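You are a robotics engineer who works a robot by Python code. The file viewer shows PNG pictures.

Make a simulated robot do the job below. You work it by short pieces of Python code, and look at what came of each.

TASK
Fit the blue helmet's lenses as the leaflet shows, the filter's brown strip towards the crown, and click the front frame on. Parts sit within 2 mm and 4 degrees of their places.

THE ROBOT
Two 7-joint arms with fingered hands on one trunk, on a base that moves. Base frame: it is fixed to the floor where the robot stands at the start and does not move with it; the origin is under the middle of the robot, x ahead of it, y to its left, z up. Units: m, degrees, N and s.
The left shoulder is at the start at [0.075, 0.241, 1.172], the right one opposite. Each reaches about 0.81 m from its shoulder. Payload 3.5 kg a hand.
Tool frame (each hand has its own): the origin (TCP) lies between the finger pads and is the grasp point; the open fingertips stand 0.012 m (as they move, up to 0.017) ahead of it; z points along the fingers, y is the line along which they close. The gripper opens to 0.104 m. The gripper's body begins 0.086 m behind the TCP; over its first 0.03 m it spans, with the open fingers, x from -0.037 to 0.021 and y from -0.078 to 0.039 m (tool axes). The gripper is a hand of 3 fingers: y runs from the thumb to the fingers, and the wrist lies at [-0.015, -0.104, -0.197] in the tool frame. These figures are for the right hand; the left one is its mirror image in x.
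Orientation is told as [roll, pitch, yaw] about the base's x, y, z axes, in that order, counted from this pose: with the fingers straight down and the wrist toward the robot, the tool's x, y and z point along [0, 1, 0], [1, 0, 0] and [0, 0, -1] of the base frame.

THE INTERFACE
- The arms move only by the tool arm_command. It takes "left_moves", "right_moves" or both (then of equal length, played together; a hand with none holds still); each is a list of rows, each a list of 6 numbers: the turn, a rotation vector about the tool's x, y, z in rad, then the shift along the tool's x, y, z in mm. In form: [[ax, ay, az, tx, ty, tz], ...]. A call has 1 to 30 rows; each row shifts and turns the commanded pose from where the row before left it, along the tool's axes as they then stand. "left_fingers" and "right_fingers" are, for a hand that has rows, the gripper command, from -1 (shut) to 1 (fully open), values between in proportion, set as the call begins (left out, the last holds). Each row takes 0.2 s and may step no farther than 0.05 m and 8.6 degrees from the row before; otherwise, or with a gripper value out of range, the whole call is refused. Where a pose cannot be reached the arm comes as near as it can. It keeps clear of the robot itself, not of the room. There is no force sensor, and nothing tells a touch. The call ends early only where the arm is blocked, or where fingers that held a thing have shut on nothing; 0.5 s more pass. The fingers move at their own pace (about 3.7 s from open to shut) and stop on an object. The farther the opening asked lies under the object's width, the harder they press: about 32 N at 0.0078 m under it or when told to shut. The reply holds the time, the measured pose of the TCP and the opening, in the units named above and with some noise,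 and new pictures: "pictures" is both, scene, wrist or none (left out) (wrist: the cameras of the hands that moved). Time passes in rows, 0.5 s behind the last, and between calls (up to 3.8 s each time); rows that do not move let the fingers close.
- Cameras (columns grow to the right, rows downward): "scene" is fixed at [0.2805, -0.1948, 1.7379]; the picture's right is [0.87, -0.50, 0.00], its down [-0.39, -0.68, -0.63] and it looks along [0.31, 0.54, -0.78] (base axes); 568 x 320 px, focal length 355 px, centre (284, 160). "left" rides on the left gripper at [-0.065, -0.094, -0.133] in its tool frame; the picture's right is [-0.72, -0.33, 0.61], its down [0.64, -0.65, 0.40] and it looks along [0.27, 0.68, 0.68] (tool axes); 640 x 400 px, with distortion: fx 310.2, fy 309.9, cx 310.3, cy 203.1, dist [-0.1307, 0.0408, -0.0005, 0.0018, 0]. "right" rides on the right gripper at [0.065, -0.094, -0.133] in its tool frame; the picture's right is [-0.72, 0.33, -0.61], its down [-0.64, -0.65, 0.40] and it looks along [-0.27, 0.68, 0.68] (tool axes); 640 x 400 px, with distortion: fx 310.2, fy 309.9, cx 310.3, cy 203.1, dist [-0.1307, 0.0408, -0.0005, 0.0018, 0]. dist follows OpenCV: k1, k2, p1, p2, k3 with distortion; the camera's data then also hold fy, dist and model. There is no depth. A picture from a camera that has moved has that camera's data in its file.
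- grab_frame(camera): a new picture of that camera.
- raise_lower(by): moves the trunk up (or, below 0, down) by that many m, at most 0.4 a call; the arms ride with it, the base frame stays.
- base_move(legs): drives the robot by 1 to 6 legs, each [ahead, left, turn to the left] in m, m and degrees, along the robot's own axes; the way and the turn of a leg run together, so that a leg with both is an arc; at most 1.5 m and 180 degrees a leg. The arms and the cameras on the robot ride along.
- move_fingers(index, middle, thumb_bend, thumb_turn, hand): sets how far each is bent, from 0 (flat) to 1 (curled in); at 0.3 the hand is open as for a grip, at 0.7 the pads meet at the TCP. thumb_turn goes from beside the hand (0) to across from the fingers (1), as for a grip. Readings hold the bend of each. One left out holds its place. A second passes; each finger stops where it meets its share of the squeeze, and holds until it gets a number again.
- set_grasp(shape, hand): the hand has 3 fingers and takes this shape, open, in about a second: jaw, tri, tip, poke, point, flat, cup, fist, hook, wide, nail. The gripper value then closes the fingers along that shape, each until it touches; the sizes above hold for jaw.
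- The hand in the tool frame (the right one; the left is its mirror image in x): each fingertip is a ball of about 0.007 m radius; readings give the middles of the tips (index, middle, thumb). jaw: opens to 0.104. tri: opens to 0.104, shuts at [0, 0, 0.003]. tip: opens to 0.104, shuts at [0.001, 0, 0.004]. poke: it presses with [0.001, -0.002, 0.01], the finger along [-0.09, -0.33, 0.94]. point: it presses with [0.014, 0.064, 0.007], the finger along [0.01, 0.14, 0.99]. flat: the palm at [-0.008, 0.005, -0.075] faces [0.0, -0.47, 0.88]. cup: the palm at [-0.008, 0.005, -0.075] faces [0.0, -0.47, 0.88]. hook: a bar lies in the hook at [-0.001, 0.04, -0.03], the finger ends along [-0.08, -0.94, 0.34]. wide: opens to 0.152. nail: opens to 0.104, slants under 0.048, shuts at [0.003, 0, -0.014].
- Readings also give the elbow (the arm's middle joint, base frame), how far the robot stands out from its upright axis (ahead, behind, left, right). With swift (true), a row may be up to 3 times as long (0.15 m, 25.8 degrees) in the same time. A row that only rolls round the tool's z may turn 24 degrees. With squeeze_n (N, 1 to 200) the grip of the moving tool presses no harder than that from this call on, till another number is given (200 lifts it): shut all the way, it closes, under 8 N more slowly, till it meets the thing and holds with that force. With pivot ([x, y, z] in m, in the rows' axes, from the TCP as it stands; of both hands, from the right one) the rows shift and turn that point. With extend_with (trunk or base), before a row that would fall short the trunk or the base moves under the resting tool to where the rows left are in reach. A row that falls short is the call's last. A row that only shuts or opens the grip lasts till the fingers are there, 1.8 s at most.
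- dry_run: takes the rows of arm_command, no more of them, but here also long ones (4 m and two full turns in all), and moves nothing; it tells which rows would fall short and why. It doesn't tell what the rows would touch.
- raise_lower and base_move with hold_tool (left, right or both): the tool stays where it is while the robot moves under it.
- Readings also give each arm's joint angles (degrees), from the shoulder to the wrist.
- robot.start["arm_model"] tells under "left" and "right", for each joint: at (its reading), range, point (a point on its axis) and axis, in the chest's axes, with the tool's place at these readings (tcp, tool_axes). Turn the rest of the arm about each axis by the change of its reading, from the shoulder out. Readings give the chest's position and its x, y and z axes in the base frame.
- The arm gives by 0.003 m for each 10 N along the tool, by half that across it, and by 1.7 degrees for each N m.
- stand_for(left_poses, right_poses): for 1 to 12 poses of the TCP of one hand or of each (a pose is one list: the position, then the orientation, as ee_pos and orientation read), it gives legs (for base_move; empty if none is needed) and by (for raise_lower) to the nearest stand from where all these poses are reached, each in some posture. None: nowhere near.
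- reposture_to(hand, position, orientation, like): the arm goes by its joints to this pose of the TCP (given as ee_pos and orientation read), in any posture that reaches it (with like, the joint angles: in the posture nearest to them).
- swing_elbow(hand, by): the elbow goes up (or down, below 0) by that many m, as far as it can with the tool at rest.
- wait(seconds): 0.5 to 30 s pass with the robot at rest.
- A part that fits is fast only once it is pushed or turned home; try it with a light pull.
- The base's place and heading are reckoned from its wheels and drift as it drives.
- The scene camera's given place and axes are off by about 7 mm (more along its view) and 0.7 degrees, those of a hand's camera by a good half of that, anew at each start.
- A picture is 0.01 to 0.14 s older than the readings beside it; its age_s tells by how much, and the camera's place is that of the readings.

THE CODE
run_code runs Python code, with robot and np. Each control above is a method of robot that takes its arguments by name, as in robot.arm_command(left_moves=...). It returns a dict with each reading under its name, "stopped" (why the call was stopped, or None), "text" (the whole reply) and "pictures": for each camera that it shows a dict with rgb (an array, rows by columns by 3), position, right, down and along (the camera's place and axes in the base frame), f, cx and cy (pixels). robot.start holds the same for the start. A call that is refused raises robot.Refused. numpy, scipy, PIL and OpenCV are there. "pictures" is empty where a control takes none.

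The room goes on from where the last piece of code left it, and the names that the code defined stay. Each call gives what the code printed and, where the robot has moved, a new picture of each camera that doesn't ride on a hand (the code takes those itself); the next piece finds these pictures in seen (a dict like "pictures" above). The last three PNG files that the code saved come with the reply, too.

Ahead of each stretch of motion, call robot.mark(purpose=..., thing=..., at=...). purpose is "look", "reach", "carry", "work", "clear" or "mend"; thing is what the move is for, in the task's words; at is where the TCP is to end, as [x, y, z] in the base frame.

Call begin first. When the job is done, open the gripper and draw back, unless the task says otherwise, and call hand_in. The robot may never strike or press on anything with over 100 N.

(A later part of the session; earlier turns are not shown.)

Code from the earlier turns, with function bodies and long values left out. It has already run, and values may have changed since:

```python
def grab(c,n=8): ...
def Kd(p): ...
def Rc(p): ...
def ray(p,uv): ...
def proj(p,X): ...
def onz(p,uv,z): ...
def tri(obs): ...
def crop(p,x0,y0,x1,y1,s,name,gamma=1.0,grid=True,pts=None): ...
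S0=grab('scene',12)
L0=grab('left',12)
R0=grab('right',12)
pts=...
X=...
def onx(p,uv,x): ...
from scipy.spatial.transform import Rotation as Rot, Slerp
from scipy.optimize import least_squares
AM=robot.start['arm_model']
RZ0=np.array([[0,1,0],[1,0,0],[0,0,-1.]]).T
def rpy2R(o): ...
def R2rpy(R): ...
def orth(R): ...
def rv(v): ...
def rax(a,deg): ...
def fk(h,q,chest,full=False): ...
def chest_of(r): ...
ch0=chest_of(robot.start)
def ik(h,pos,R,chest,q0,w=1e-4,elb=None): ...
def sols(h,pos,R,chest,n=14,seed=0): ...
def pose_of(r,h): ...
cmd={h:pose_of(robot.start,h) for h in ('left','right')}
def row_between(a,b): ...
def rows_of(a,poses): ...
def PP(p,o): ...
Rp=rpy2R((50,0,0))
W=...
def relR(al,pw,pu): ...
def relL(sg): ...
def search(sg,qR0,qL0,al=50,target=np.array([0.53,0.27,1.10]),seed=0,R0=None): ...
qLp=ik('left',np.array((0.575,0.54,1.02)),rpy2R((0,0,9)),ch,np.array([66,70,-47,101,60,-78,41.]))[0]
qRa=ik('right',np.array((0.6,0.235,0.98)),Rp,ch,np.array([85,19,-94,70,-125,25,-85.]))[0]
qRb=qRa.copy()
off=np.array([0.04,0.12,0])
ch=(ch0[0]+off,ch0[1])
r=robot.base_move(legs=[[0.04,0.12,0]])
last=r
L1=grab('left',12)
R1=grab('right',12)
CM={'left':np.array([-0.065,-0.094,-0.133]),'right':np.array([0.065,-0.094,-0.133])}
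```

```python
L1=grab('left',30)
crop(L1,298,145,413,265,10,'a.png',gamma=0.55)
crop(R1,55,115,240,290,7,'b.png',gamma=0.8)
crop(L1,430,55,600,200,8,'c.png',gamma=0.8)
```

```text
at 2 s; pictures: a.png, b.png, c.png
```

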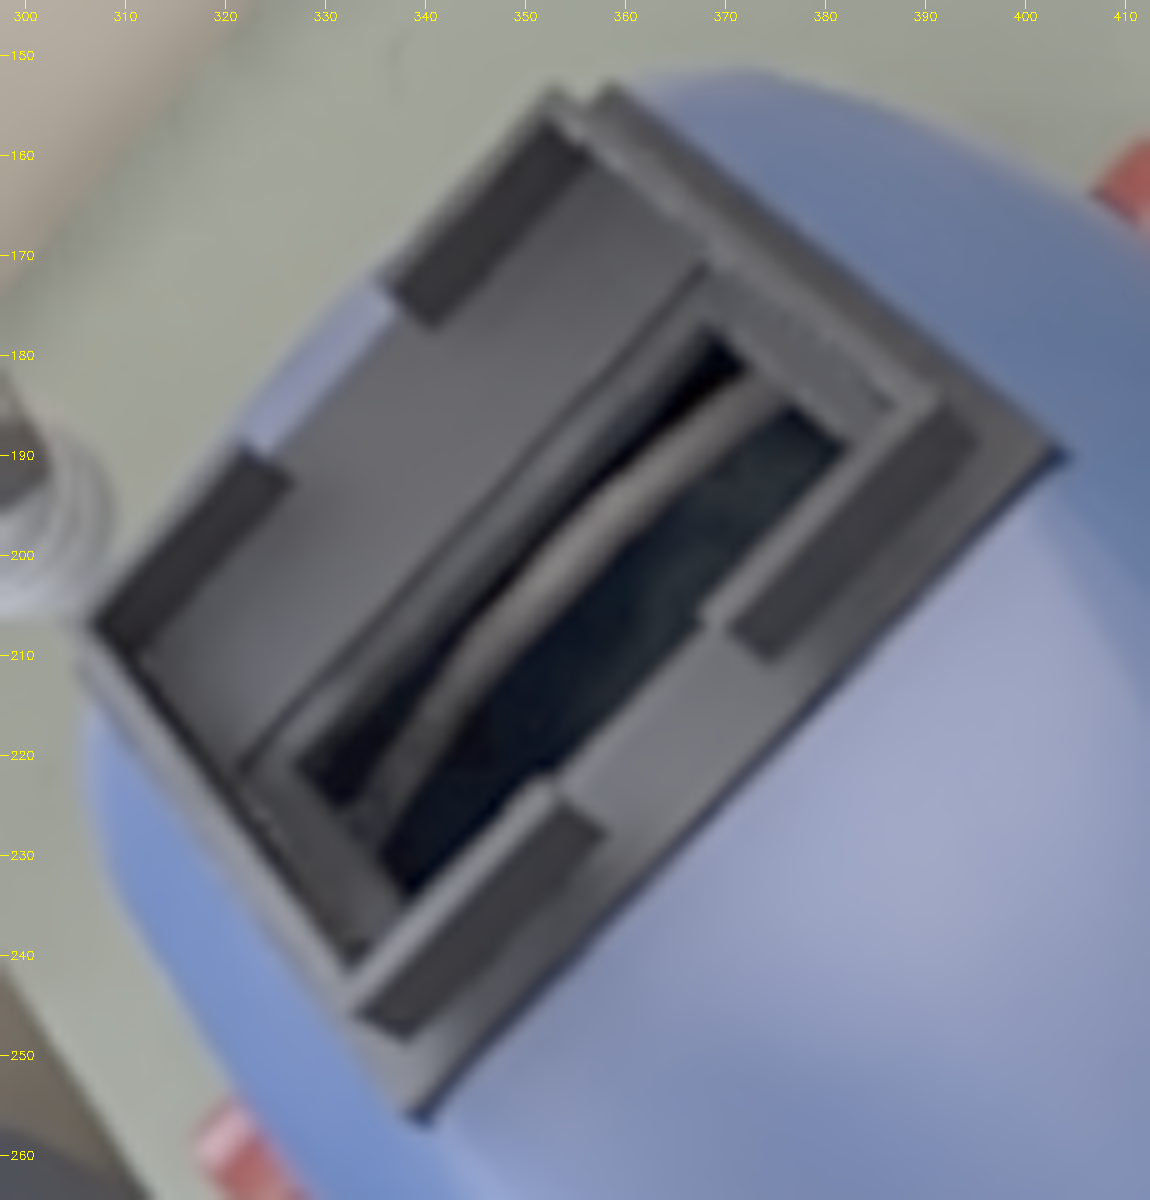

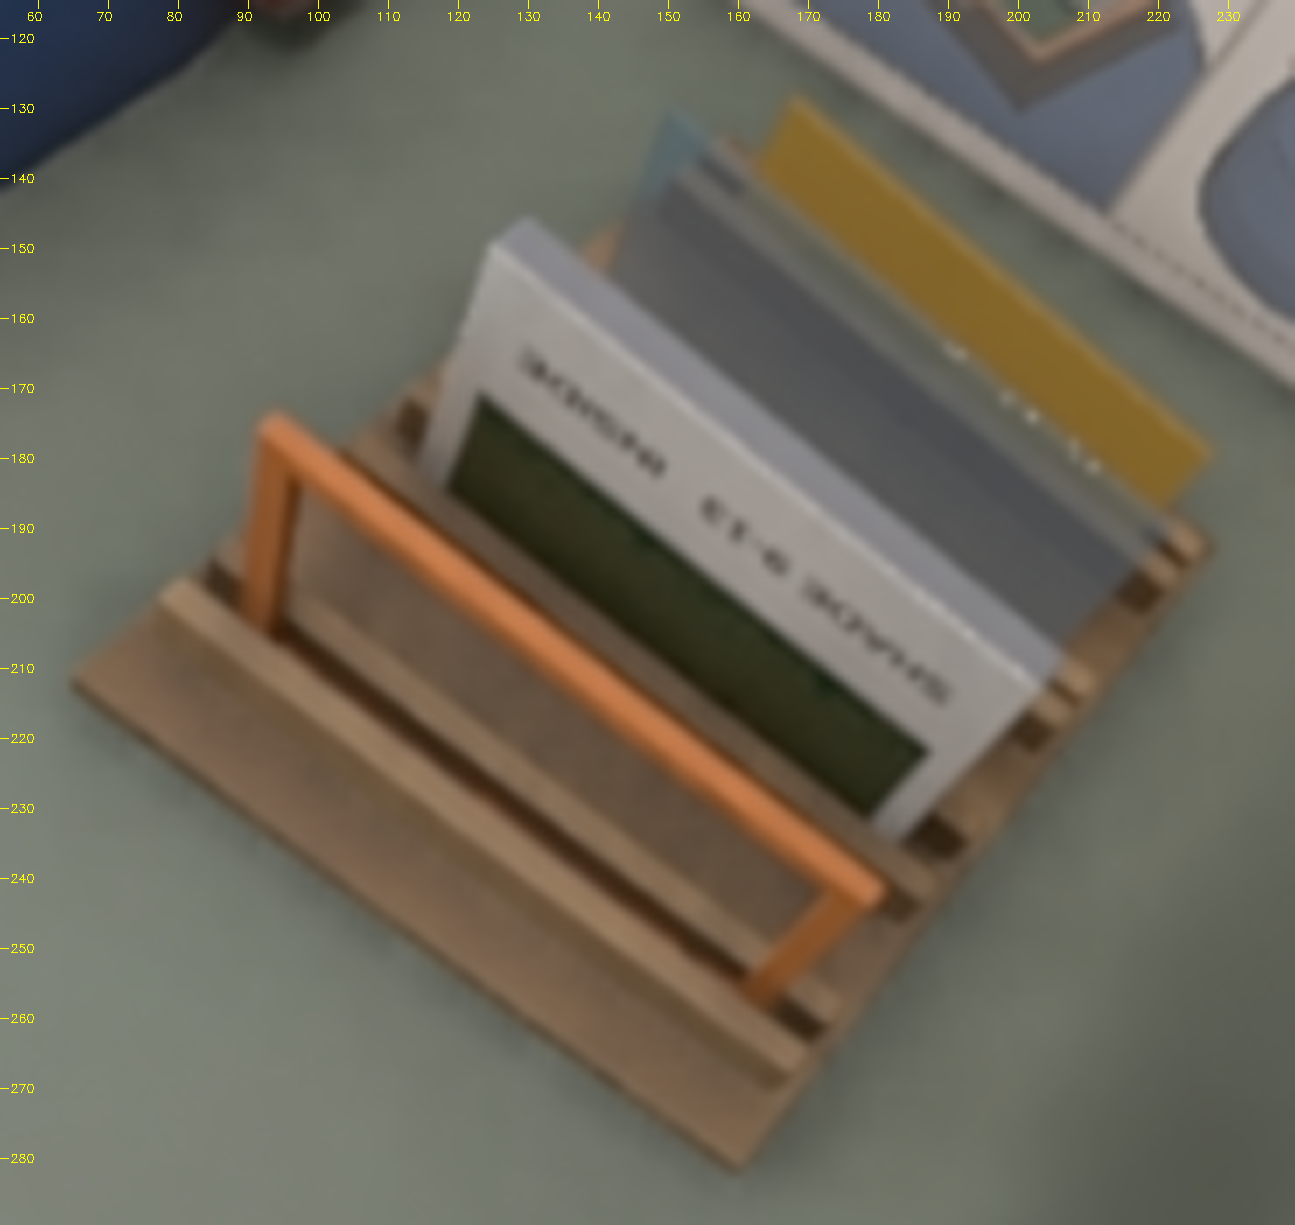

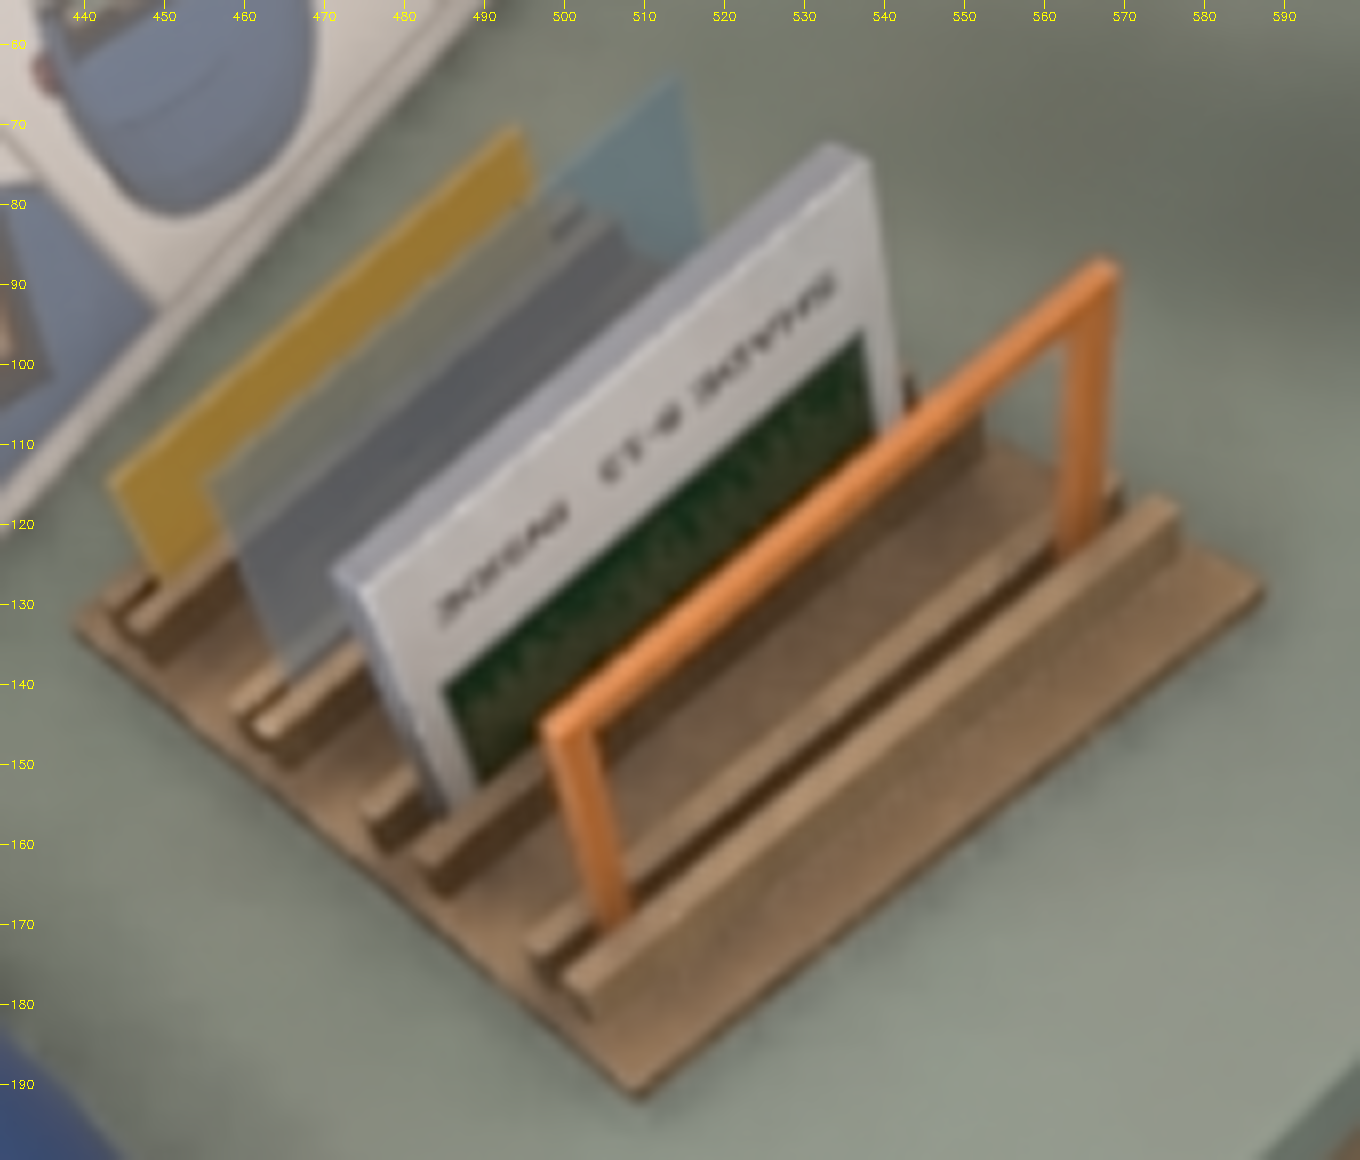

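```python
def C(x0,y0,s): return lambda X,Y:(x0+X/s-.5,y0+Y/s-.5)
PIC={'S0':(S0,'scene',0),'L0':(L0,'left',0),'R0':(R0,'right',0),'L1':(L1,'left',1),'R1':(R1,'right',1)}
OBS=[]
pts['FrFL']=[(328.5,257.1),(522,83.8),(220.3,215.1)];pts['FrFR']=[(364.3,296.5),(576.7,26.2),(287.1,255.9)];pts['FrNL']=[(296.5,283.0),(588.5,105.5),(188.1,278.1)]
for k,v in pts.items():
    if k in('hNR',):continue
    for n,u in zip(('S0','L0','R0'),v):
        if u is not None: OBS.append((n,k,u))
c=C(55,115,7)
for k,u in dict(gL=(272,420),gR=(875,890),fLn=(490,248),fLf=(527,215),fRn=(1038,690),fRf=(1066,655),cL=(671,106),yL=(795,93),yR=(1215,453),rNL=(68,680),rNR=(738,1170)).items(): OBS.append(('R1',k,c(*u)))
OBS+=[('R1','lfBL',(152.5,108.3)),('R1','FrFL',(269,283.8)),('R1','FrNR',(318.3,384.3)),('R1','lfTR',(454.5,124.8))]
c=C(430,55,8)
for k,u in dict(gL=(553,725),gR=(1110,262),fLn=(357,592),fLf=(330,570),fRn=(870,160),fRf=(832,140),cL=(203,482),cR=(680,65),yL=(106,482),yR=(517,120),rNL=(636,1095),rNR=(1267,586)).items(): OBS.append(('L1',k,c(*u)))
OBS+=[('L1','lfBL',(414,137.5)),('L1','lfTL',(297,25))]
# holder: points as functions of its parameters
HN=['x','y','z','rx','ry','rz','ax','ay','t','h','nw','fx','fy','xr']
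H0=np.array([.572,.537,.966,0,0,9/1000,.051,.061,.005,.014,.016,.058,.068,.006])
def hpose(H): return H[:3],Rot.from_euler('xyz',H[3:6]*1000,degrees=True).as_matrix()
def hloc(H,k):
    ax,ay,t,h,nw,fx,fy,xr=H[6:14]
    kind,fn,lr=k.split('_');sx=1 if fn=='F' else -1;sy=1 if lr=='L' else -1
    return np.array({'to':(sx*ax,sy*ay,h),'bo':(sx*ax,sy*ay,0),'ti':(sx*(ax-t),sy*(ay-t),h),'bi':(sx*(ax-t),sy*(ay-t),0),'nto':(sx*ax,sy*nw,h),'nbo':(sx*ax,sy*nw,0),'nti':(sx*(ax-t),sy*nw,h),'nbi':(sx*(ax-t),sy*nw,0),'fl':(sx*fx,sy*fy,0),'re':(xr,sy*(ay-t-.001),0)}[kind])
HOBS=[]
c=C(298,145,10)
for k,u in dict(to_F_R=(555,85),ti_F_R=(546,113),nti_F_R=(392,290),nbi_F_R=(432,330),nti_F_L=(250,455),nbi_F_L=(297,483),ti_F_L=(93,622),to_N_R=(943,400),bo_N_R=(982,438),nto_N_R=(728,630),nbo_N_R=(770,663),nti_N_R=(700,610),nto_N_L=(562,798),nbo_N_L=(608,832),nti_N_L=(540,775),to_N_L=(352,1016),bo_N_L=(402,1043),ti_N_L=(350,973),fl_F_R=(608,80),fl_N_R=(1058,443),fl_N_L=(408,1115),re_F_L=(237,768)).items(): HOBS.append(('L1',k,c(*u)))
for k,u in dict(to_N_L=(223.7,112.5),to_F_L=(249.3,98.7),to_F_R=(272.3,120.5),to_N_R=(245.9,135.3),ti_N_L=(226,113.2),ti_F_L=(249.1,100.8),ti_N_R=(247,131.7),bo_N_R=(245.9,137.5)).items(): HOBS.append(('S0',k,u))
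c=C(245,170,7)
for k,u in dict(to_N_R=(508,350),bo_N_R=(545,370),nbo_N_R=(422,505),nbo_N_L=(327,605)).items(): HOBS.append(('L0',k,c(*u)))
CI={'scene':0,'left':1,'right':2}
def corr(p,e,odo=None,d=None):
    q=dict(p);R=orth(Rc(p));pos=p['position']+R@e[:3];R=R@rv(e[3:])
    if d is not None: pos=pos+R@d[:3];R=R@rv(d[3:])
    if odo is not None:
        Z=rv([0,0,odo[2]]);pos=Z@pos+np.array([odo[0],odo[1],0]);R=Z@R
    q['position']=pos;q['right'],q['down'],q['along']=R.T;return q
def BA(sp=0.0005,sr=0.1,verbose=True):
    global E,ODO,H,X,CP
    names=list(PIC);ks=sorted({k for n,k,u in OBS if sum(o[1]==k for o in OBS)>1})
    X0=np.array([tri([(PIC[n][0],np.array(u)) for n,kk,u in OBS if kk==k])[0] for k in ks])
    def un(x): return x[:18].reshape(3,6),x[18:21],x[21:35],x[35:35+6*len(names)].reshape(-1,6),x[35+6*len(names):].reshape(-1,3)
    def cams(E,odo,D): return {n:corr(PIC[n][0],E[CI[PIC[n][1]]],odo if PIC[n][2]==0 else None,D[i]) for i,n in enumerate(names)}
    def f(x,rep=False):
        E,odo,H,D,X=un(x);cp=cams(E,odo,D);hp,hR=hpose(H);out=[]
        for n in names:
            o=[(k,X[ks.index(k)],u) for nn,k,u in OBS if nn==n and k in ks]+[(k,hp+hR@hloc(H,k),u) for nn,k,u in HOBS if nn==n]
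            if not o: continue
            e=proj(cp[n],[a[1] for a in o])-np.array([a[2] for a in o]);out.append(e.ravel()/0.5)
            if rep: print(n,'rms',round(float(np.sqrt((e**2).mean())),2),[(a[0],np.round(b,1)) for a,b in zip(o,e) if np.abs(b).max()>1.2])
        out+=[(E[:,:3]/np.array([[.006],[.003],[.003]])).ravel(),(E[:,3:]/np.radians([[.6],[.35],[.35]])).ravel(),odo/np.array([.004,.004,.006]),(D[:,:3]/sp).ravel(),(D[:,3:]/np.radians(sr)).ravel(),H[3:5]*1000/HT]
        return np.concatenate(out)
    s=least_squares(f,np.r_[np.zeros(21),H0,np.zeros(6*len(names)),X0.ravel()],x_scale=1e-3,loss='soft_l1',f_scale=2)
    E,ODO,H,D,XX=un(s.x);X=dict(zip(ks,XX));CP=cams(E,ODO,D);f(s.x,True)
    sd=np.sqrt(np.diag(np.linalg.pinv(s.jac.T@s.jac)))
    if verbose:
        print('E mm/deg',np.c_[E[:,:3]*1e3,np.degrees(E[:,3:])].round(2),'odo',ODO)
        print({n:(round(float(v*1e3),1),round(float(d*1e3),1)) for n,v,d in zip(HN,H,sd[21:35])})
        for i,k in enumerate(ks): print(k,X[k],un(sd)[4][i])
HT=2.0
BA()
```

```text
S0 rms 0.36 [('ti_N_R', array([-1. ,  1.5]))]
L0 rms 0.22 []
R0 rms 0.15 []
L1 rms 0.32 []
R1 rms 0.2 []
E mm/deg [[-0.8   0.17 -3.21  0.16 -0.1   0.02]
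 [-0.57 -1.74  2.95 -0.04  0.03  0.07]
 [-0.98  1.5  -2.17  0.22 -0.08 -0.1 ]] odo [-0.0005  0.0015  0.0018]
{'x': (565.0, 4.0), 'y': (533.0, 3.6), 'z': (978.3, 4.9), 'rx': (0.2, 0.4), 'ry': (-0.8, 0.8), 'rz': (8.7, 0.3), 'ax': (48.2, 0.8), 'ay': (58.8, 0.7), 't': (4.7, 0.4), 'h': (13.6, 0.5), 'nw': (16.4, 0.3), 'fx': (56.9, 1.1), 'fy': (65.0, 0.9), 'xr': (11.5, 1.2)}
FrFL [0.5652 0.0804 0.8678] [0.0041 0.0036 0.0056]
FrFR [ 0.5846 -0.0449  0.8673] [0.0044 0.0044 0.0057]
FrNL [0.4601 0.0643 0.8672] [0.0035 0.0036 0.0055]
FrNR [ 0.4789 -0.0605  0.8684] [0.0041 0.0048 0.0067]
cL [0.5794 0.3324 0.9512] [0.0039 0.0028 0.0048]
cR [0.5804 0.2234 0.9516] [0.0039 0.0029 0.0047]
fLf [0.5458 0.3319 0.9511] [0.0037 0.0027 0.0047]
fLn [0.5377 0.3316 0.9506] [0.0036 0.0027 0.0047]
fRf [0.5464 0.2236 0.9517] [0.0037 0.0028 0.0047]
fRn [0.5388 0.2236 0.9507] [0.0036 0.0028 0.0047]
gL [0.4923 0.3305 0.9519] [0.0033 0.0027 0.0046]
gR [0.4929 0.2234 0.9524] [0.0033 0.0028 0.0046]
lfBL [0.6786 0.3848 0.8616] [0.005  0.0033 0.0059]
lfBR [ 0.7446 -0.0246  0.8602] [0.0057 0.0045 0.0061]
lfTL [0.8267 0.4089 1.1174] [0.006  0.0034 0.004 ]
lfTR [ 0.8917 -0.0011  1.1165] [0.0065 0.0044 0.0043]
rFR [0.6501 0.2101 0.8633] [0.0053 0.0034 0.0067]
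rNL [0.476  0.3457 0.8597] [0.0034 0.0029 0.0055]
rNR [0.4776 0.208  0.8597] [0.0035 0.003  0.0055]
yL [0.629  0.332  0.9128] [0.0044 0.003  0.0052]
yR [0.629  0.2255 0.9147] [0.0044 0.003  0.0052]
at 2 s; pictures: none, as the robot has not moved
```

```python
CR={'left':orth(RZ0.T@Rc(L0)),'right':orth(RZ0.T@Rc(R0))}
def gv(w): return float(np.clip(2*w/0.104-1,-1,1))
def plan(start,wps,v=0.04,w=8.0,n=None,sm=1.5):
    P=[start]+list(wps);T=[0]
    for a,b in zip(P[:-1],P[1:]):
        vv=b[2] if len(b)>2 else v
        T.append(T[-1]+max(np.linalg.norm(b[0]-a[0])/vv,np.degrees(Rot.from_matrix(a[1].T@b[1]).magnitude())/w,1e-3))
    T=np.array(T);N=max(1,int(np.ceil(T[-1]+sm)))
    if n=='len': return N
    if n: N=n
    sl=Slerp(T,Rot.from_matrix([p[1] for p in P]));XYZ=np.array([p[0] for p in P]);out=[]
    for i in range(1,N+1):
        t=np.clip(i/N*(T[-1]+sm)-np.linspace(0,sm,15),0,T[-1])
        out.append((np.array([np.interp(t,T,XYZ[:,k]).mean() for k in range(3)]),sl(t).mean().as_matrix()))
    return out
LOG=[]
def show(r,hs=('left','right')):
    print('t',r['time'],'stopped',r['stopped'])
    for h in hs:
        a,A=pose_of(r,h)
        print(' ',h,a,r[h+'_orientation'],'err mm',((a-cmd[h][0])*1e3).round(1),'deg',np.degrees(Rot.from_matrix(A@cmd[h][1].T).as_rotvec()).round(1),'w',r[h+'_grip_width'],'q',r[h+'_joint angles'],'\n    tips',r[h+'_fingertips'],'bend',r[h+'_bend'])
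def go(left=None,right=None,lf=None,rf=None,v=0.04,w=8.0,sm=1.5,dry=False,nmin=1,hold=0,**kw):
    global last
    W={h:x for h,x in (('left',left),('right',right)) if x is not None}
    N=max([plan(cmd[h],x,v,w,'len',sm) for h,x in W.items()]+[nmin])
    PL={h:plan(cmd[h],x,v,w,N,sm) for h,x in W.items()}
    args={h+'_moves':rows_of(cmd[h],p)+[[0.]*6]*hold for h,p in PL.items()}
    d=robot.dry_run(**args)
    if dry or 'short' in d['text']:
        print(N,'rows; DRY:',d['text']);return None
    if lf is not None: args['left_fingers']=lf
    if rf is not None: args['right_fingers']=rf
    r=robot.arm_command(**args,**kw);last=r
    for h,p in PL.items(): cmd[h]=p[-1]
    LOG.append((r,dict(cmd)));print(N,'rows',end=' ');show(r,list(W))
    if r['stopped']: print(r['text'])
    return r
# commanded poses now: mean of the reading and of the camera's place
for h,p in (('left',L1),('right',R1)):
    a,A=pose_of(last,h);A=rpy2R((0,0,0.15));cmd[h]=((a+p['position']-A@CM[h])/2,A);print(cmd[h][0])
RLh=rpy2R((-45,20,0));RPh=RLh@relL(-1)[1].T;PH=np.array([0.53,0.29,1.08])
pickY=np.array([0.631,0.241,0.899])
preR=(pickY-0.07*Rp[:,2],Rp);preL=(PH-0.09*RLh[:,2],RLh)
hR=(PH+RPh@np.array([0,-0.038,0.012]),RPh@Rp)
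print(robot.dry_run(right_moves=rows_of(cmd['right'],[preR,(pickY,Rp),(pickY+[0,0,0.11],Rp),hR,hR]),left_moves=rows_of(cmd['left'],[preL,preL,preL,preL,(PH,RLh)]))['text'])
go(left=[preL],right=[preR],dry=True)
```

```text
[0.3522 0.515  1.1983]
[0.4465 0.1698 1.1326]
every row is in reach
left fingertips at the last pose, as now bent (base frame): [[0.585, 0.282, 1.063], [0.582, 0.293, 1.05], [0.474, 0.287, 1.099]]
right fingertips at the last pose, as now bent (base frame): [[0.538, 0.307, 1.146], [0.553, 0.301, 1.148], [0.514, 0.221, 1.07]]
9 rows; DRY: every row is in reach
left fingertips at the last pose, as now bent (base frame): [[0.607, 0.346, 1.123], [0.604, 0.357, 1.11], [0.496, 0.351, 1.159]]
right fingertips at the last pose, as now bent (base frame): [[0.689, 0.192, 0.947], [0.69, 0.182, 0.934], [0.572, 0.188, 0.944]]
at 2 s; pictures: scene
```

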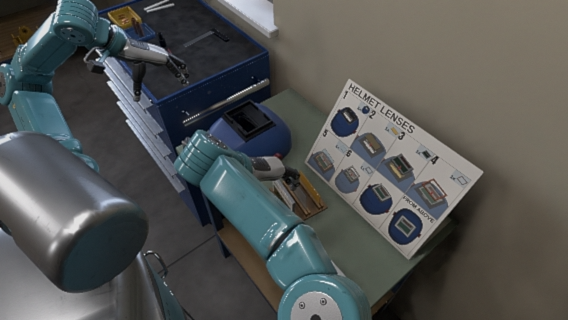

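```python
robot.mark(purpose='reach',thing='yellow inner lens',at=pickY.tolist())
r=go(left=[preL],right=[preR],lf=gv(0.070),rf=gv(0.022),nmin=12)
L2=grab('left',12);R2=grab('right',12)
def camtcp(h,p):
    A=orth(Rc(p))@CR[h].T;return p['position']-A@CM[h],A
for h,p in (('left',L2),('right',R2)):
    a,A=camtcp(h,p);print(h,a,R2rpy(A),cmd[h][0])
crop(L2,0,0,640,400,2,'a.png',gamma=0.7);crop(R2,0,0,640,400,2,'b.png',gamma=0.7,pts=proj(corr(R2,E[2]),[X[k] for k in X]))
```

```text
12 rows t 4.5 stopped None
  left [0.5538 0.353  1.1392] [-44.8, 20.0, 0.0] err mm [ 2.  -0.6 -0.6] deg [ 0.2  0.  -0.1] w 0.0682 q [75.3, 52.9, -30.7, 96.9, 94.1, -90.8, 60.6] 
    tips [[-0.0057, 0.0421, 0.0036], [0.0104, 0.0418, 0.0038], [0.0001, -0.0434, 0.0034]] bend [0.43, 0.43, 0.44, 0.99]
  right [0.6327 0.1881 0.9444] [49.9, -0.1, -0.1] err mm [1.7 0.7 0.4] deg [-0.1 -0.1 -0.1] w 0.0224 q [82.9, 23.9, -89.2, 90.0, -140.6, 32.3, -74.0] 
    tips [[0.0063, 0.0185, 0.0044], [-0.0107, 0.0178, 0.0037], [0.0002, -0.0189, 0.003]] bend [0.61, 0.62, 0.61, 1.0]
left [0.5516 0.353  1.1383] [-44.896   19.958   -0.2365] [0.5518 0.3536 1.1398]
right [0.6317 0.1882 0.9438] [49.9514 -0.2195 -0.1487] [0.631  0.1874 0.944 ]
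at 4 s; pictures: scene, a.png, b.png
```

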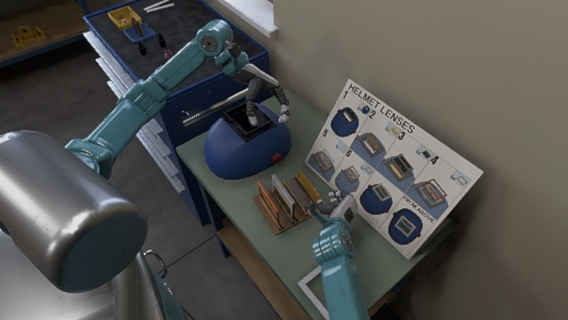

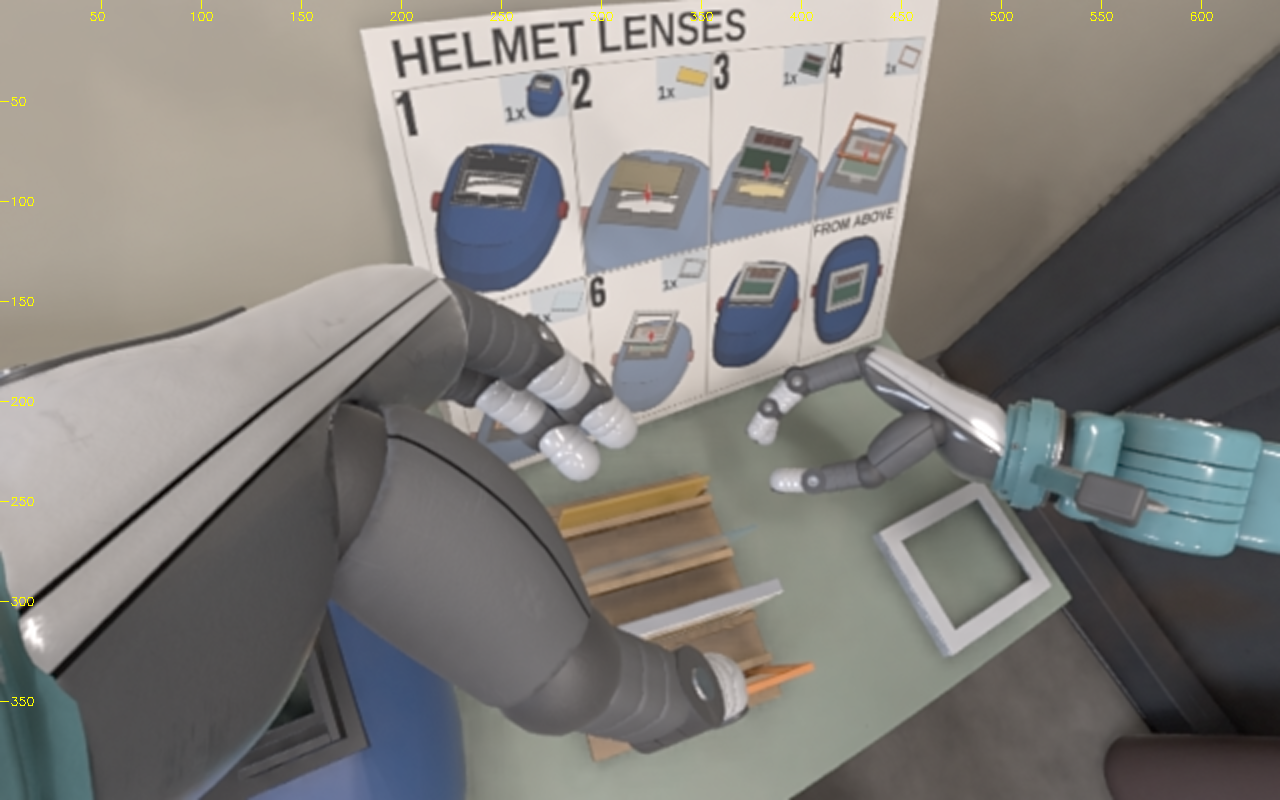

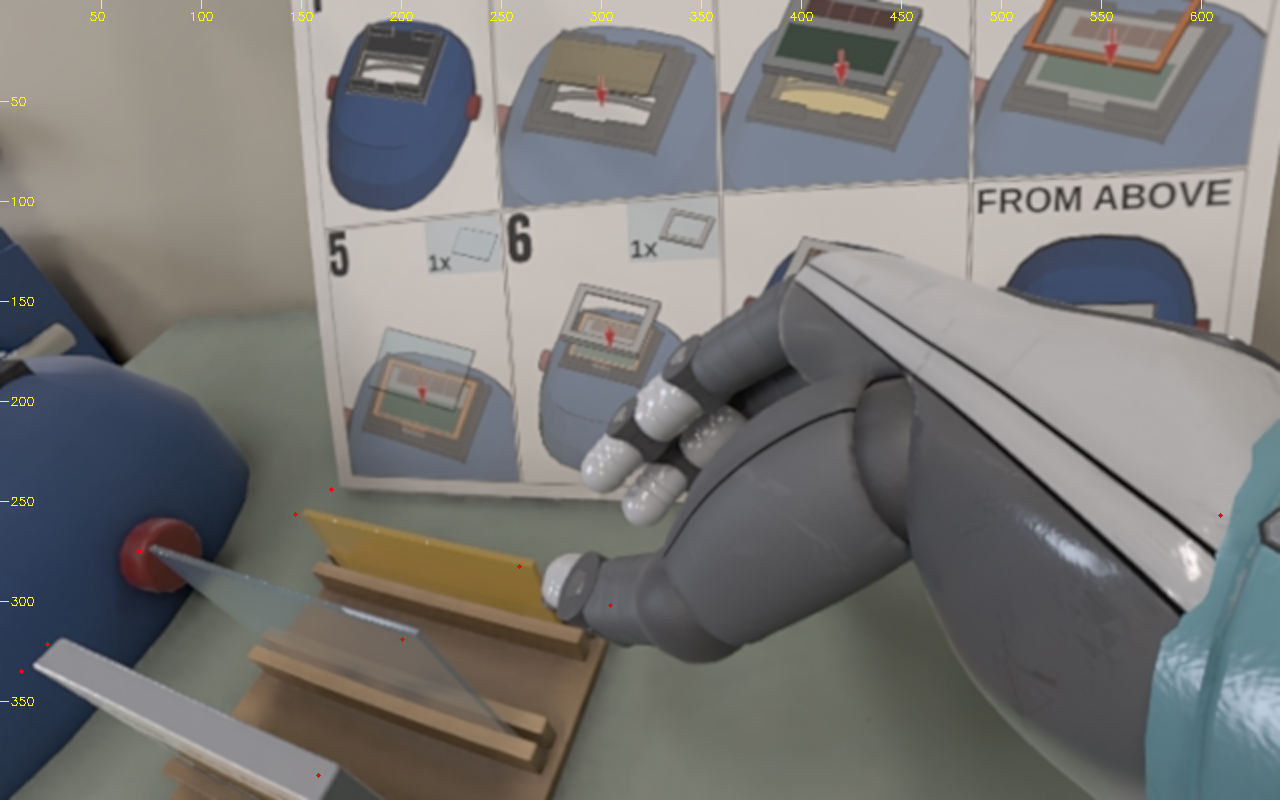

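```python
crop(R2,0,225,180,400,7,'a.png',gamma=0.7)
crop(R2,160,195,360,400,6,'b.png',gamma=0.7)
crop(L2,260,160,440,390,6,'c.png',gamma=0.8)
```

```text
at 4 s; pictures: a.png, b.png, c.png
```

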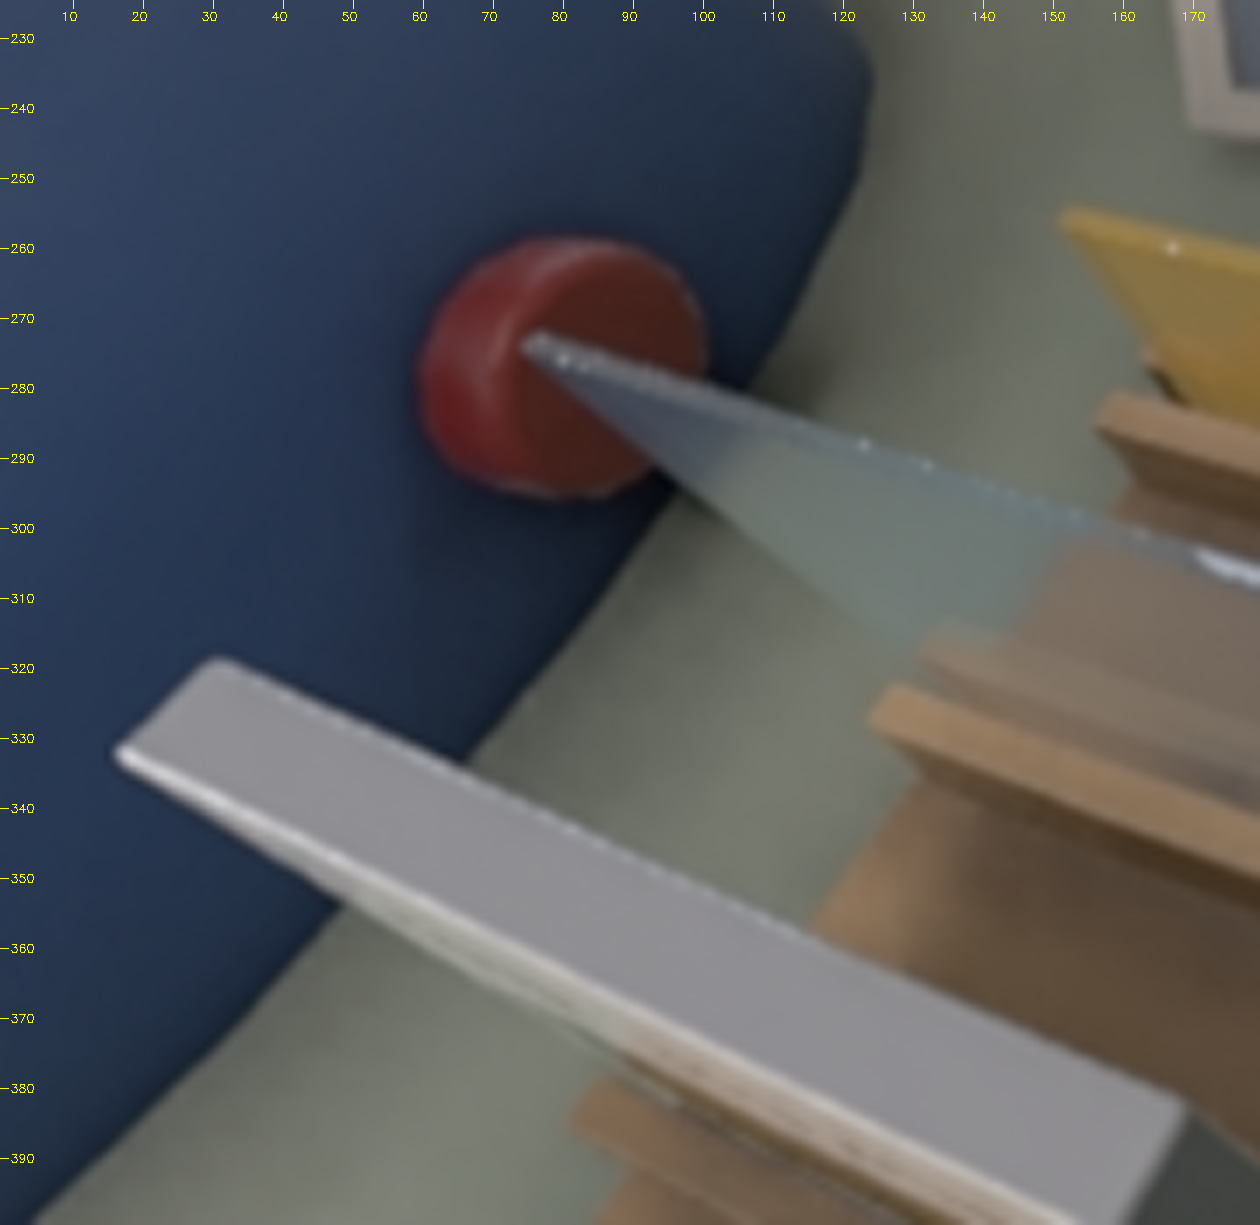

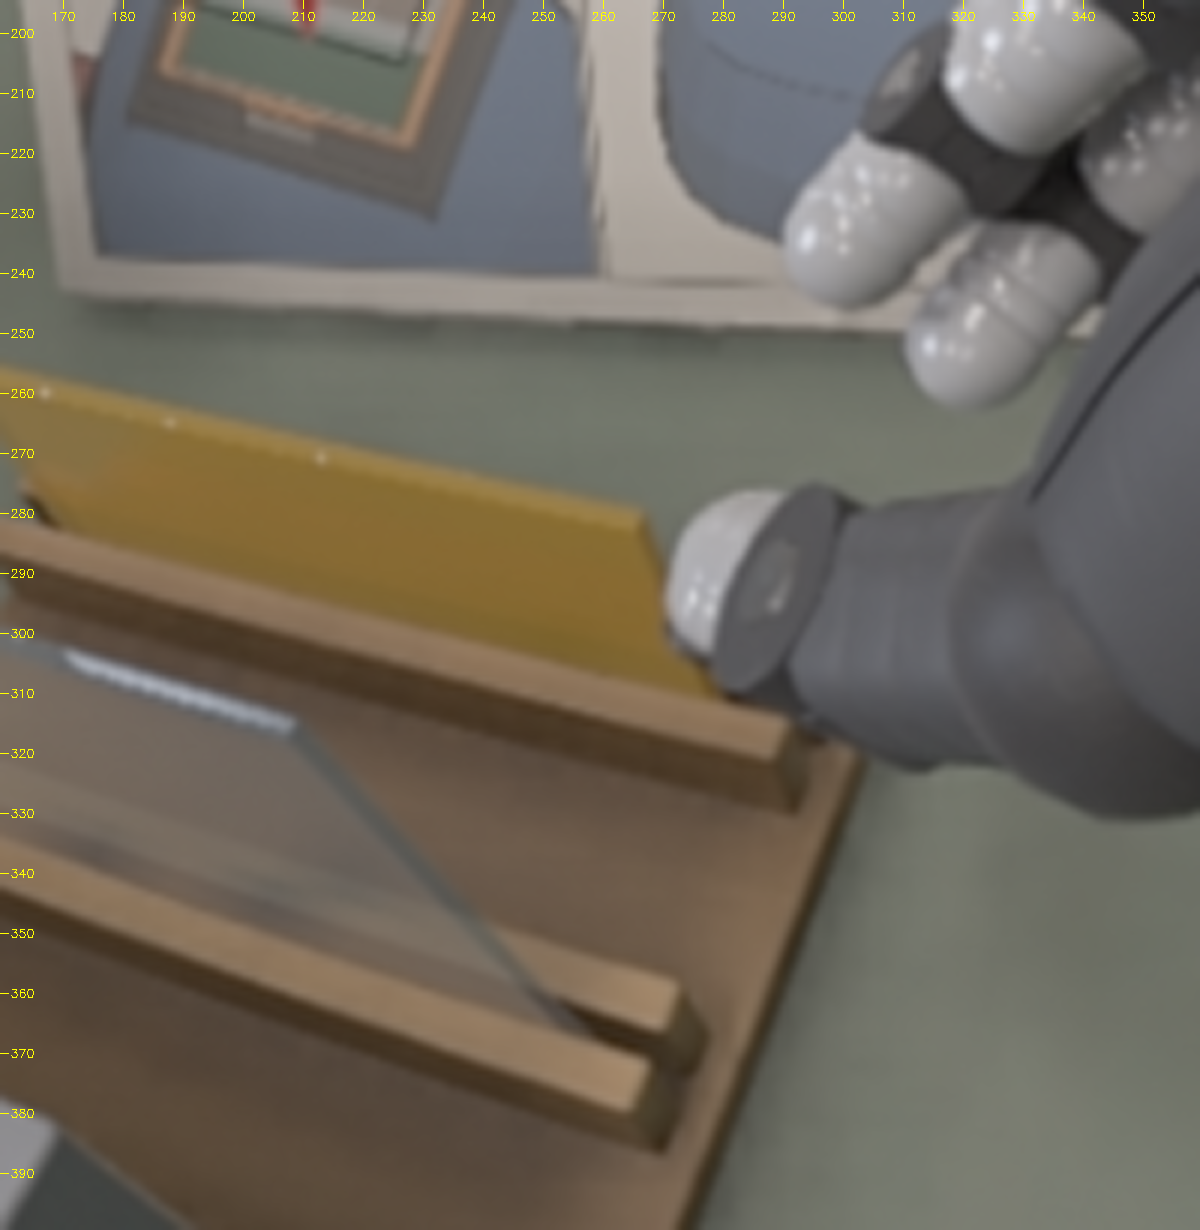

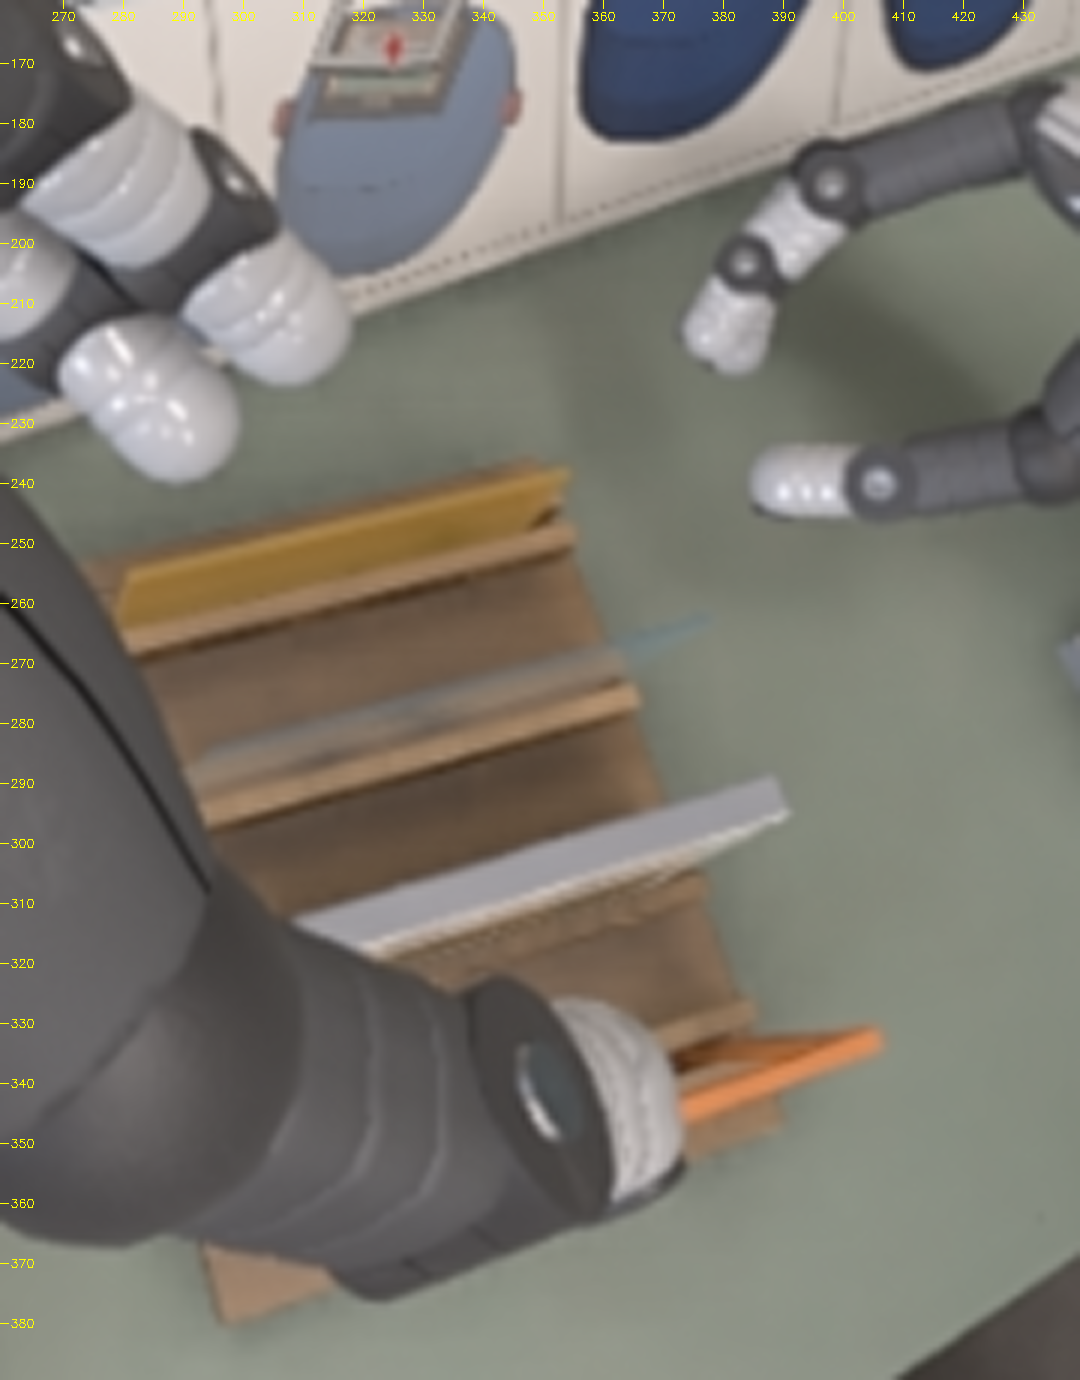

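```python
crop(R2,150,0,400,250,6,'a.png',gamma=0.8)
crop(R2,355,0,640,100,5,'b.png',gamma=0.8)
crop(L2,420,225,545,340,9,'c.png',gamma=0.8)
```

```text
at 4 s; pictures: a.png, b.png, c.png
```

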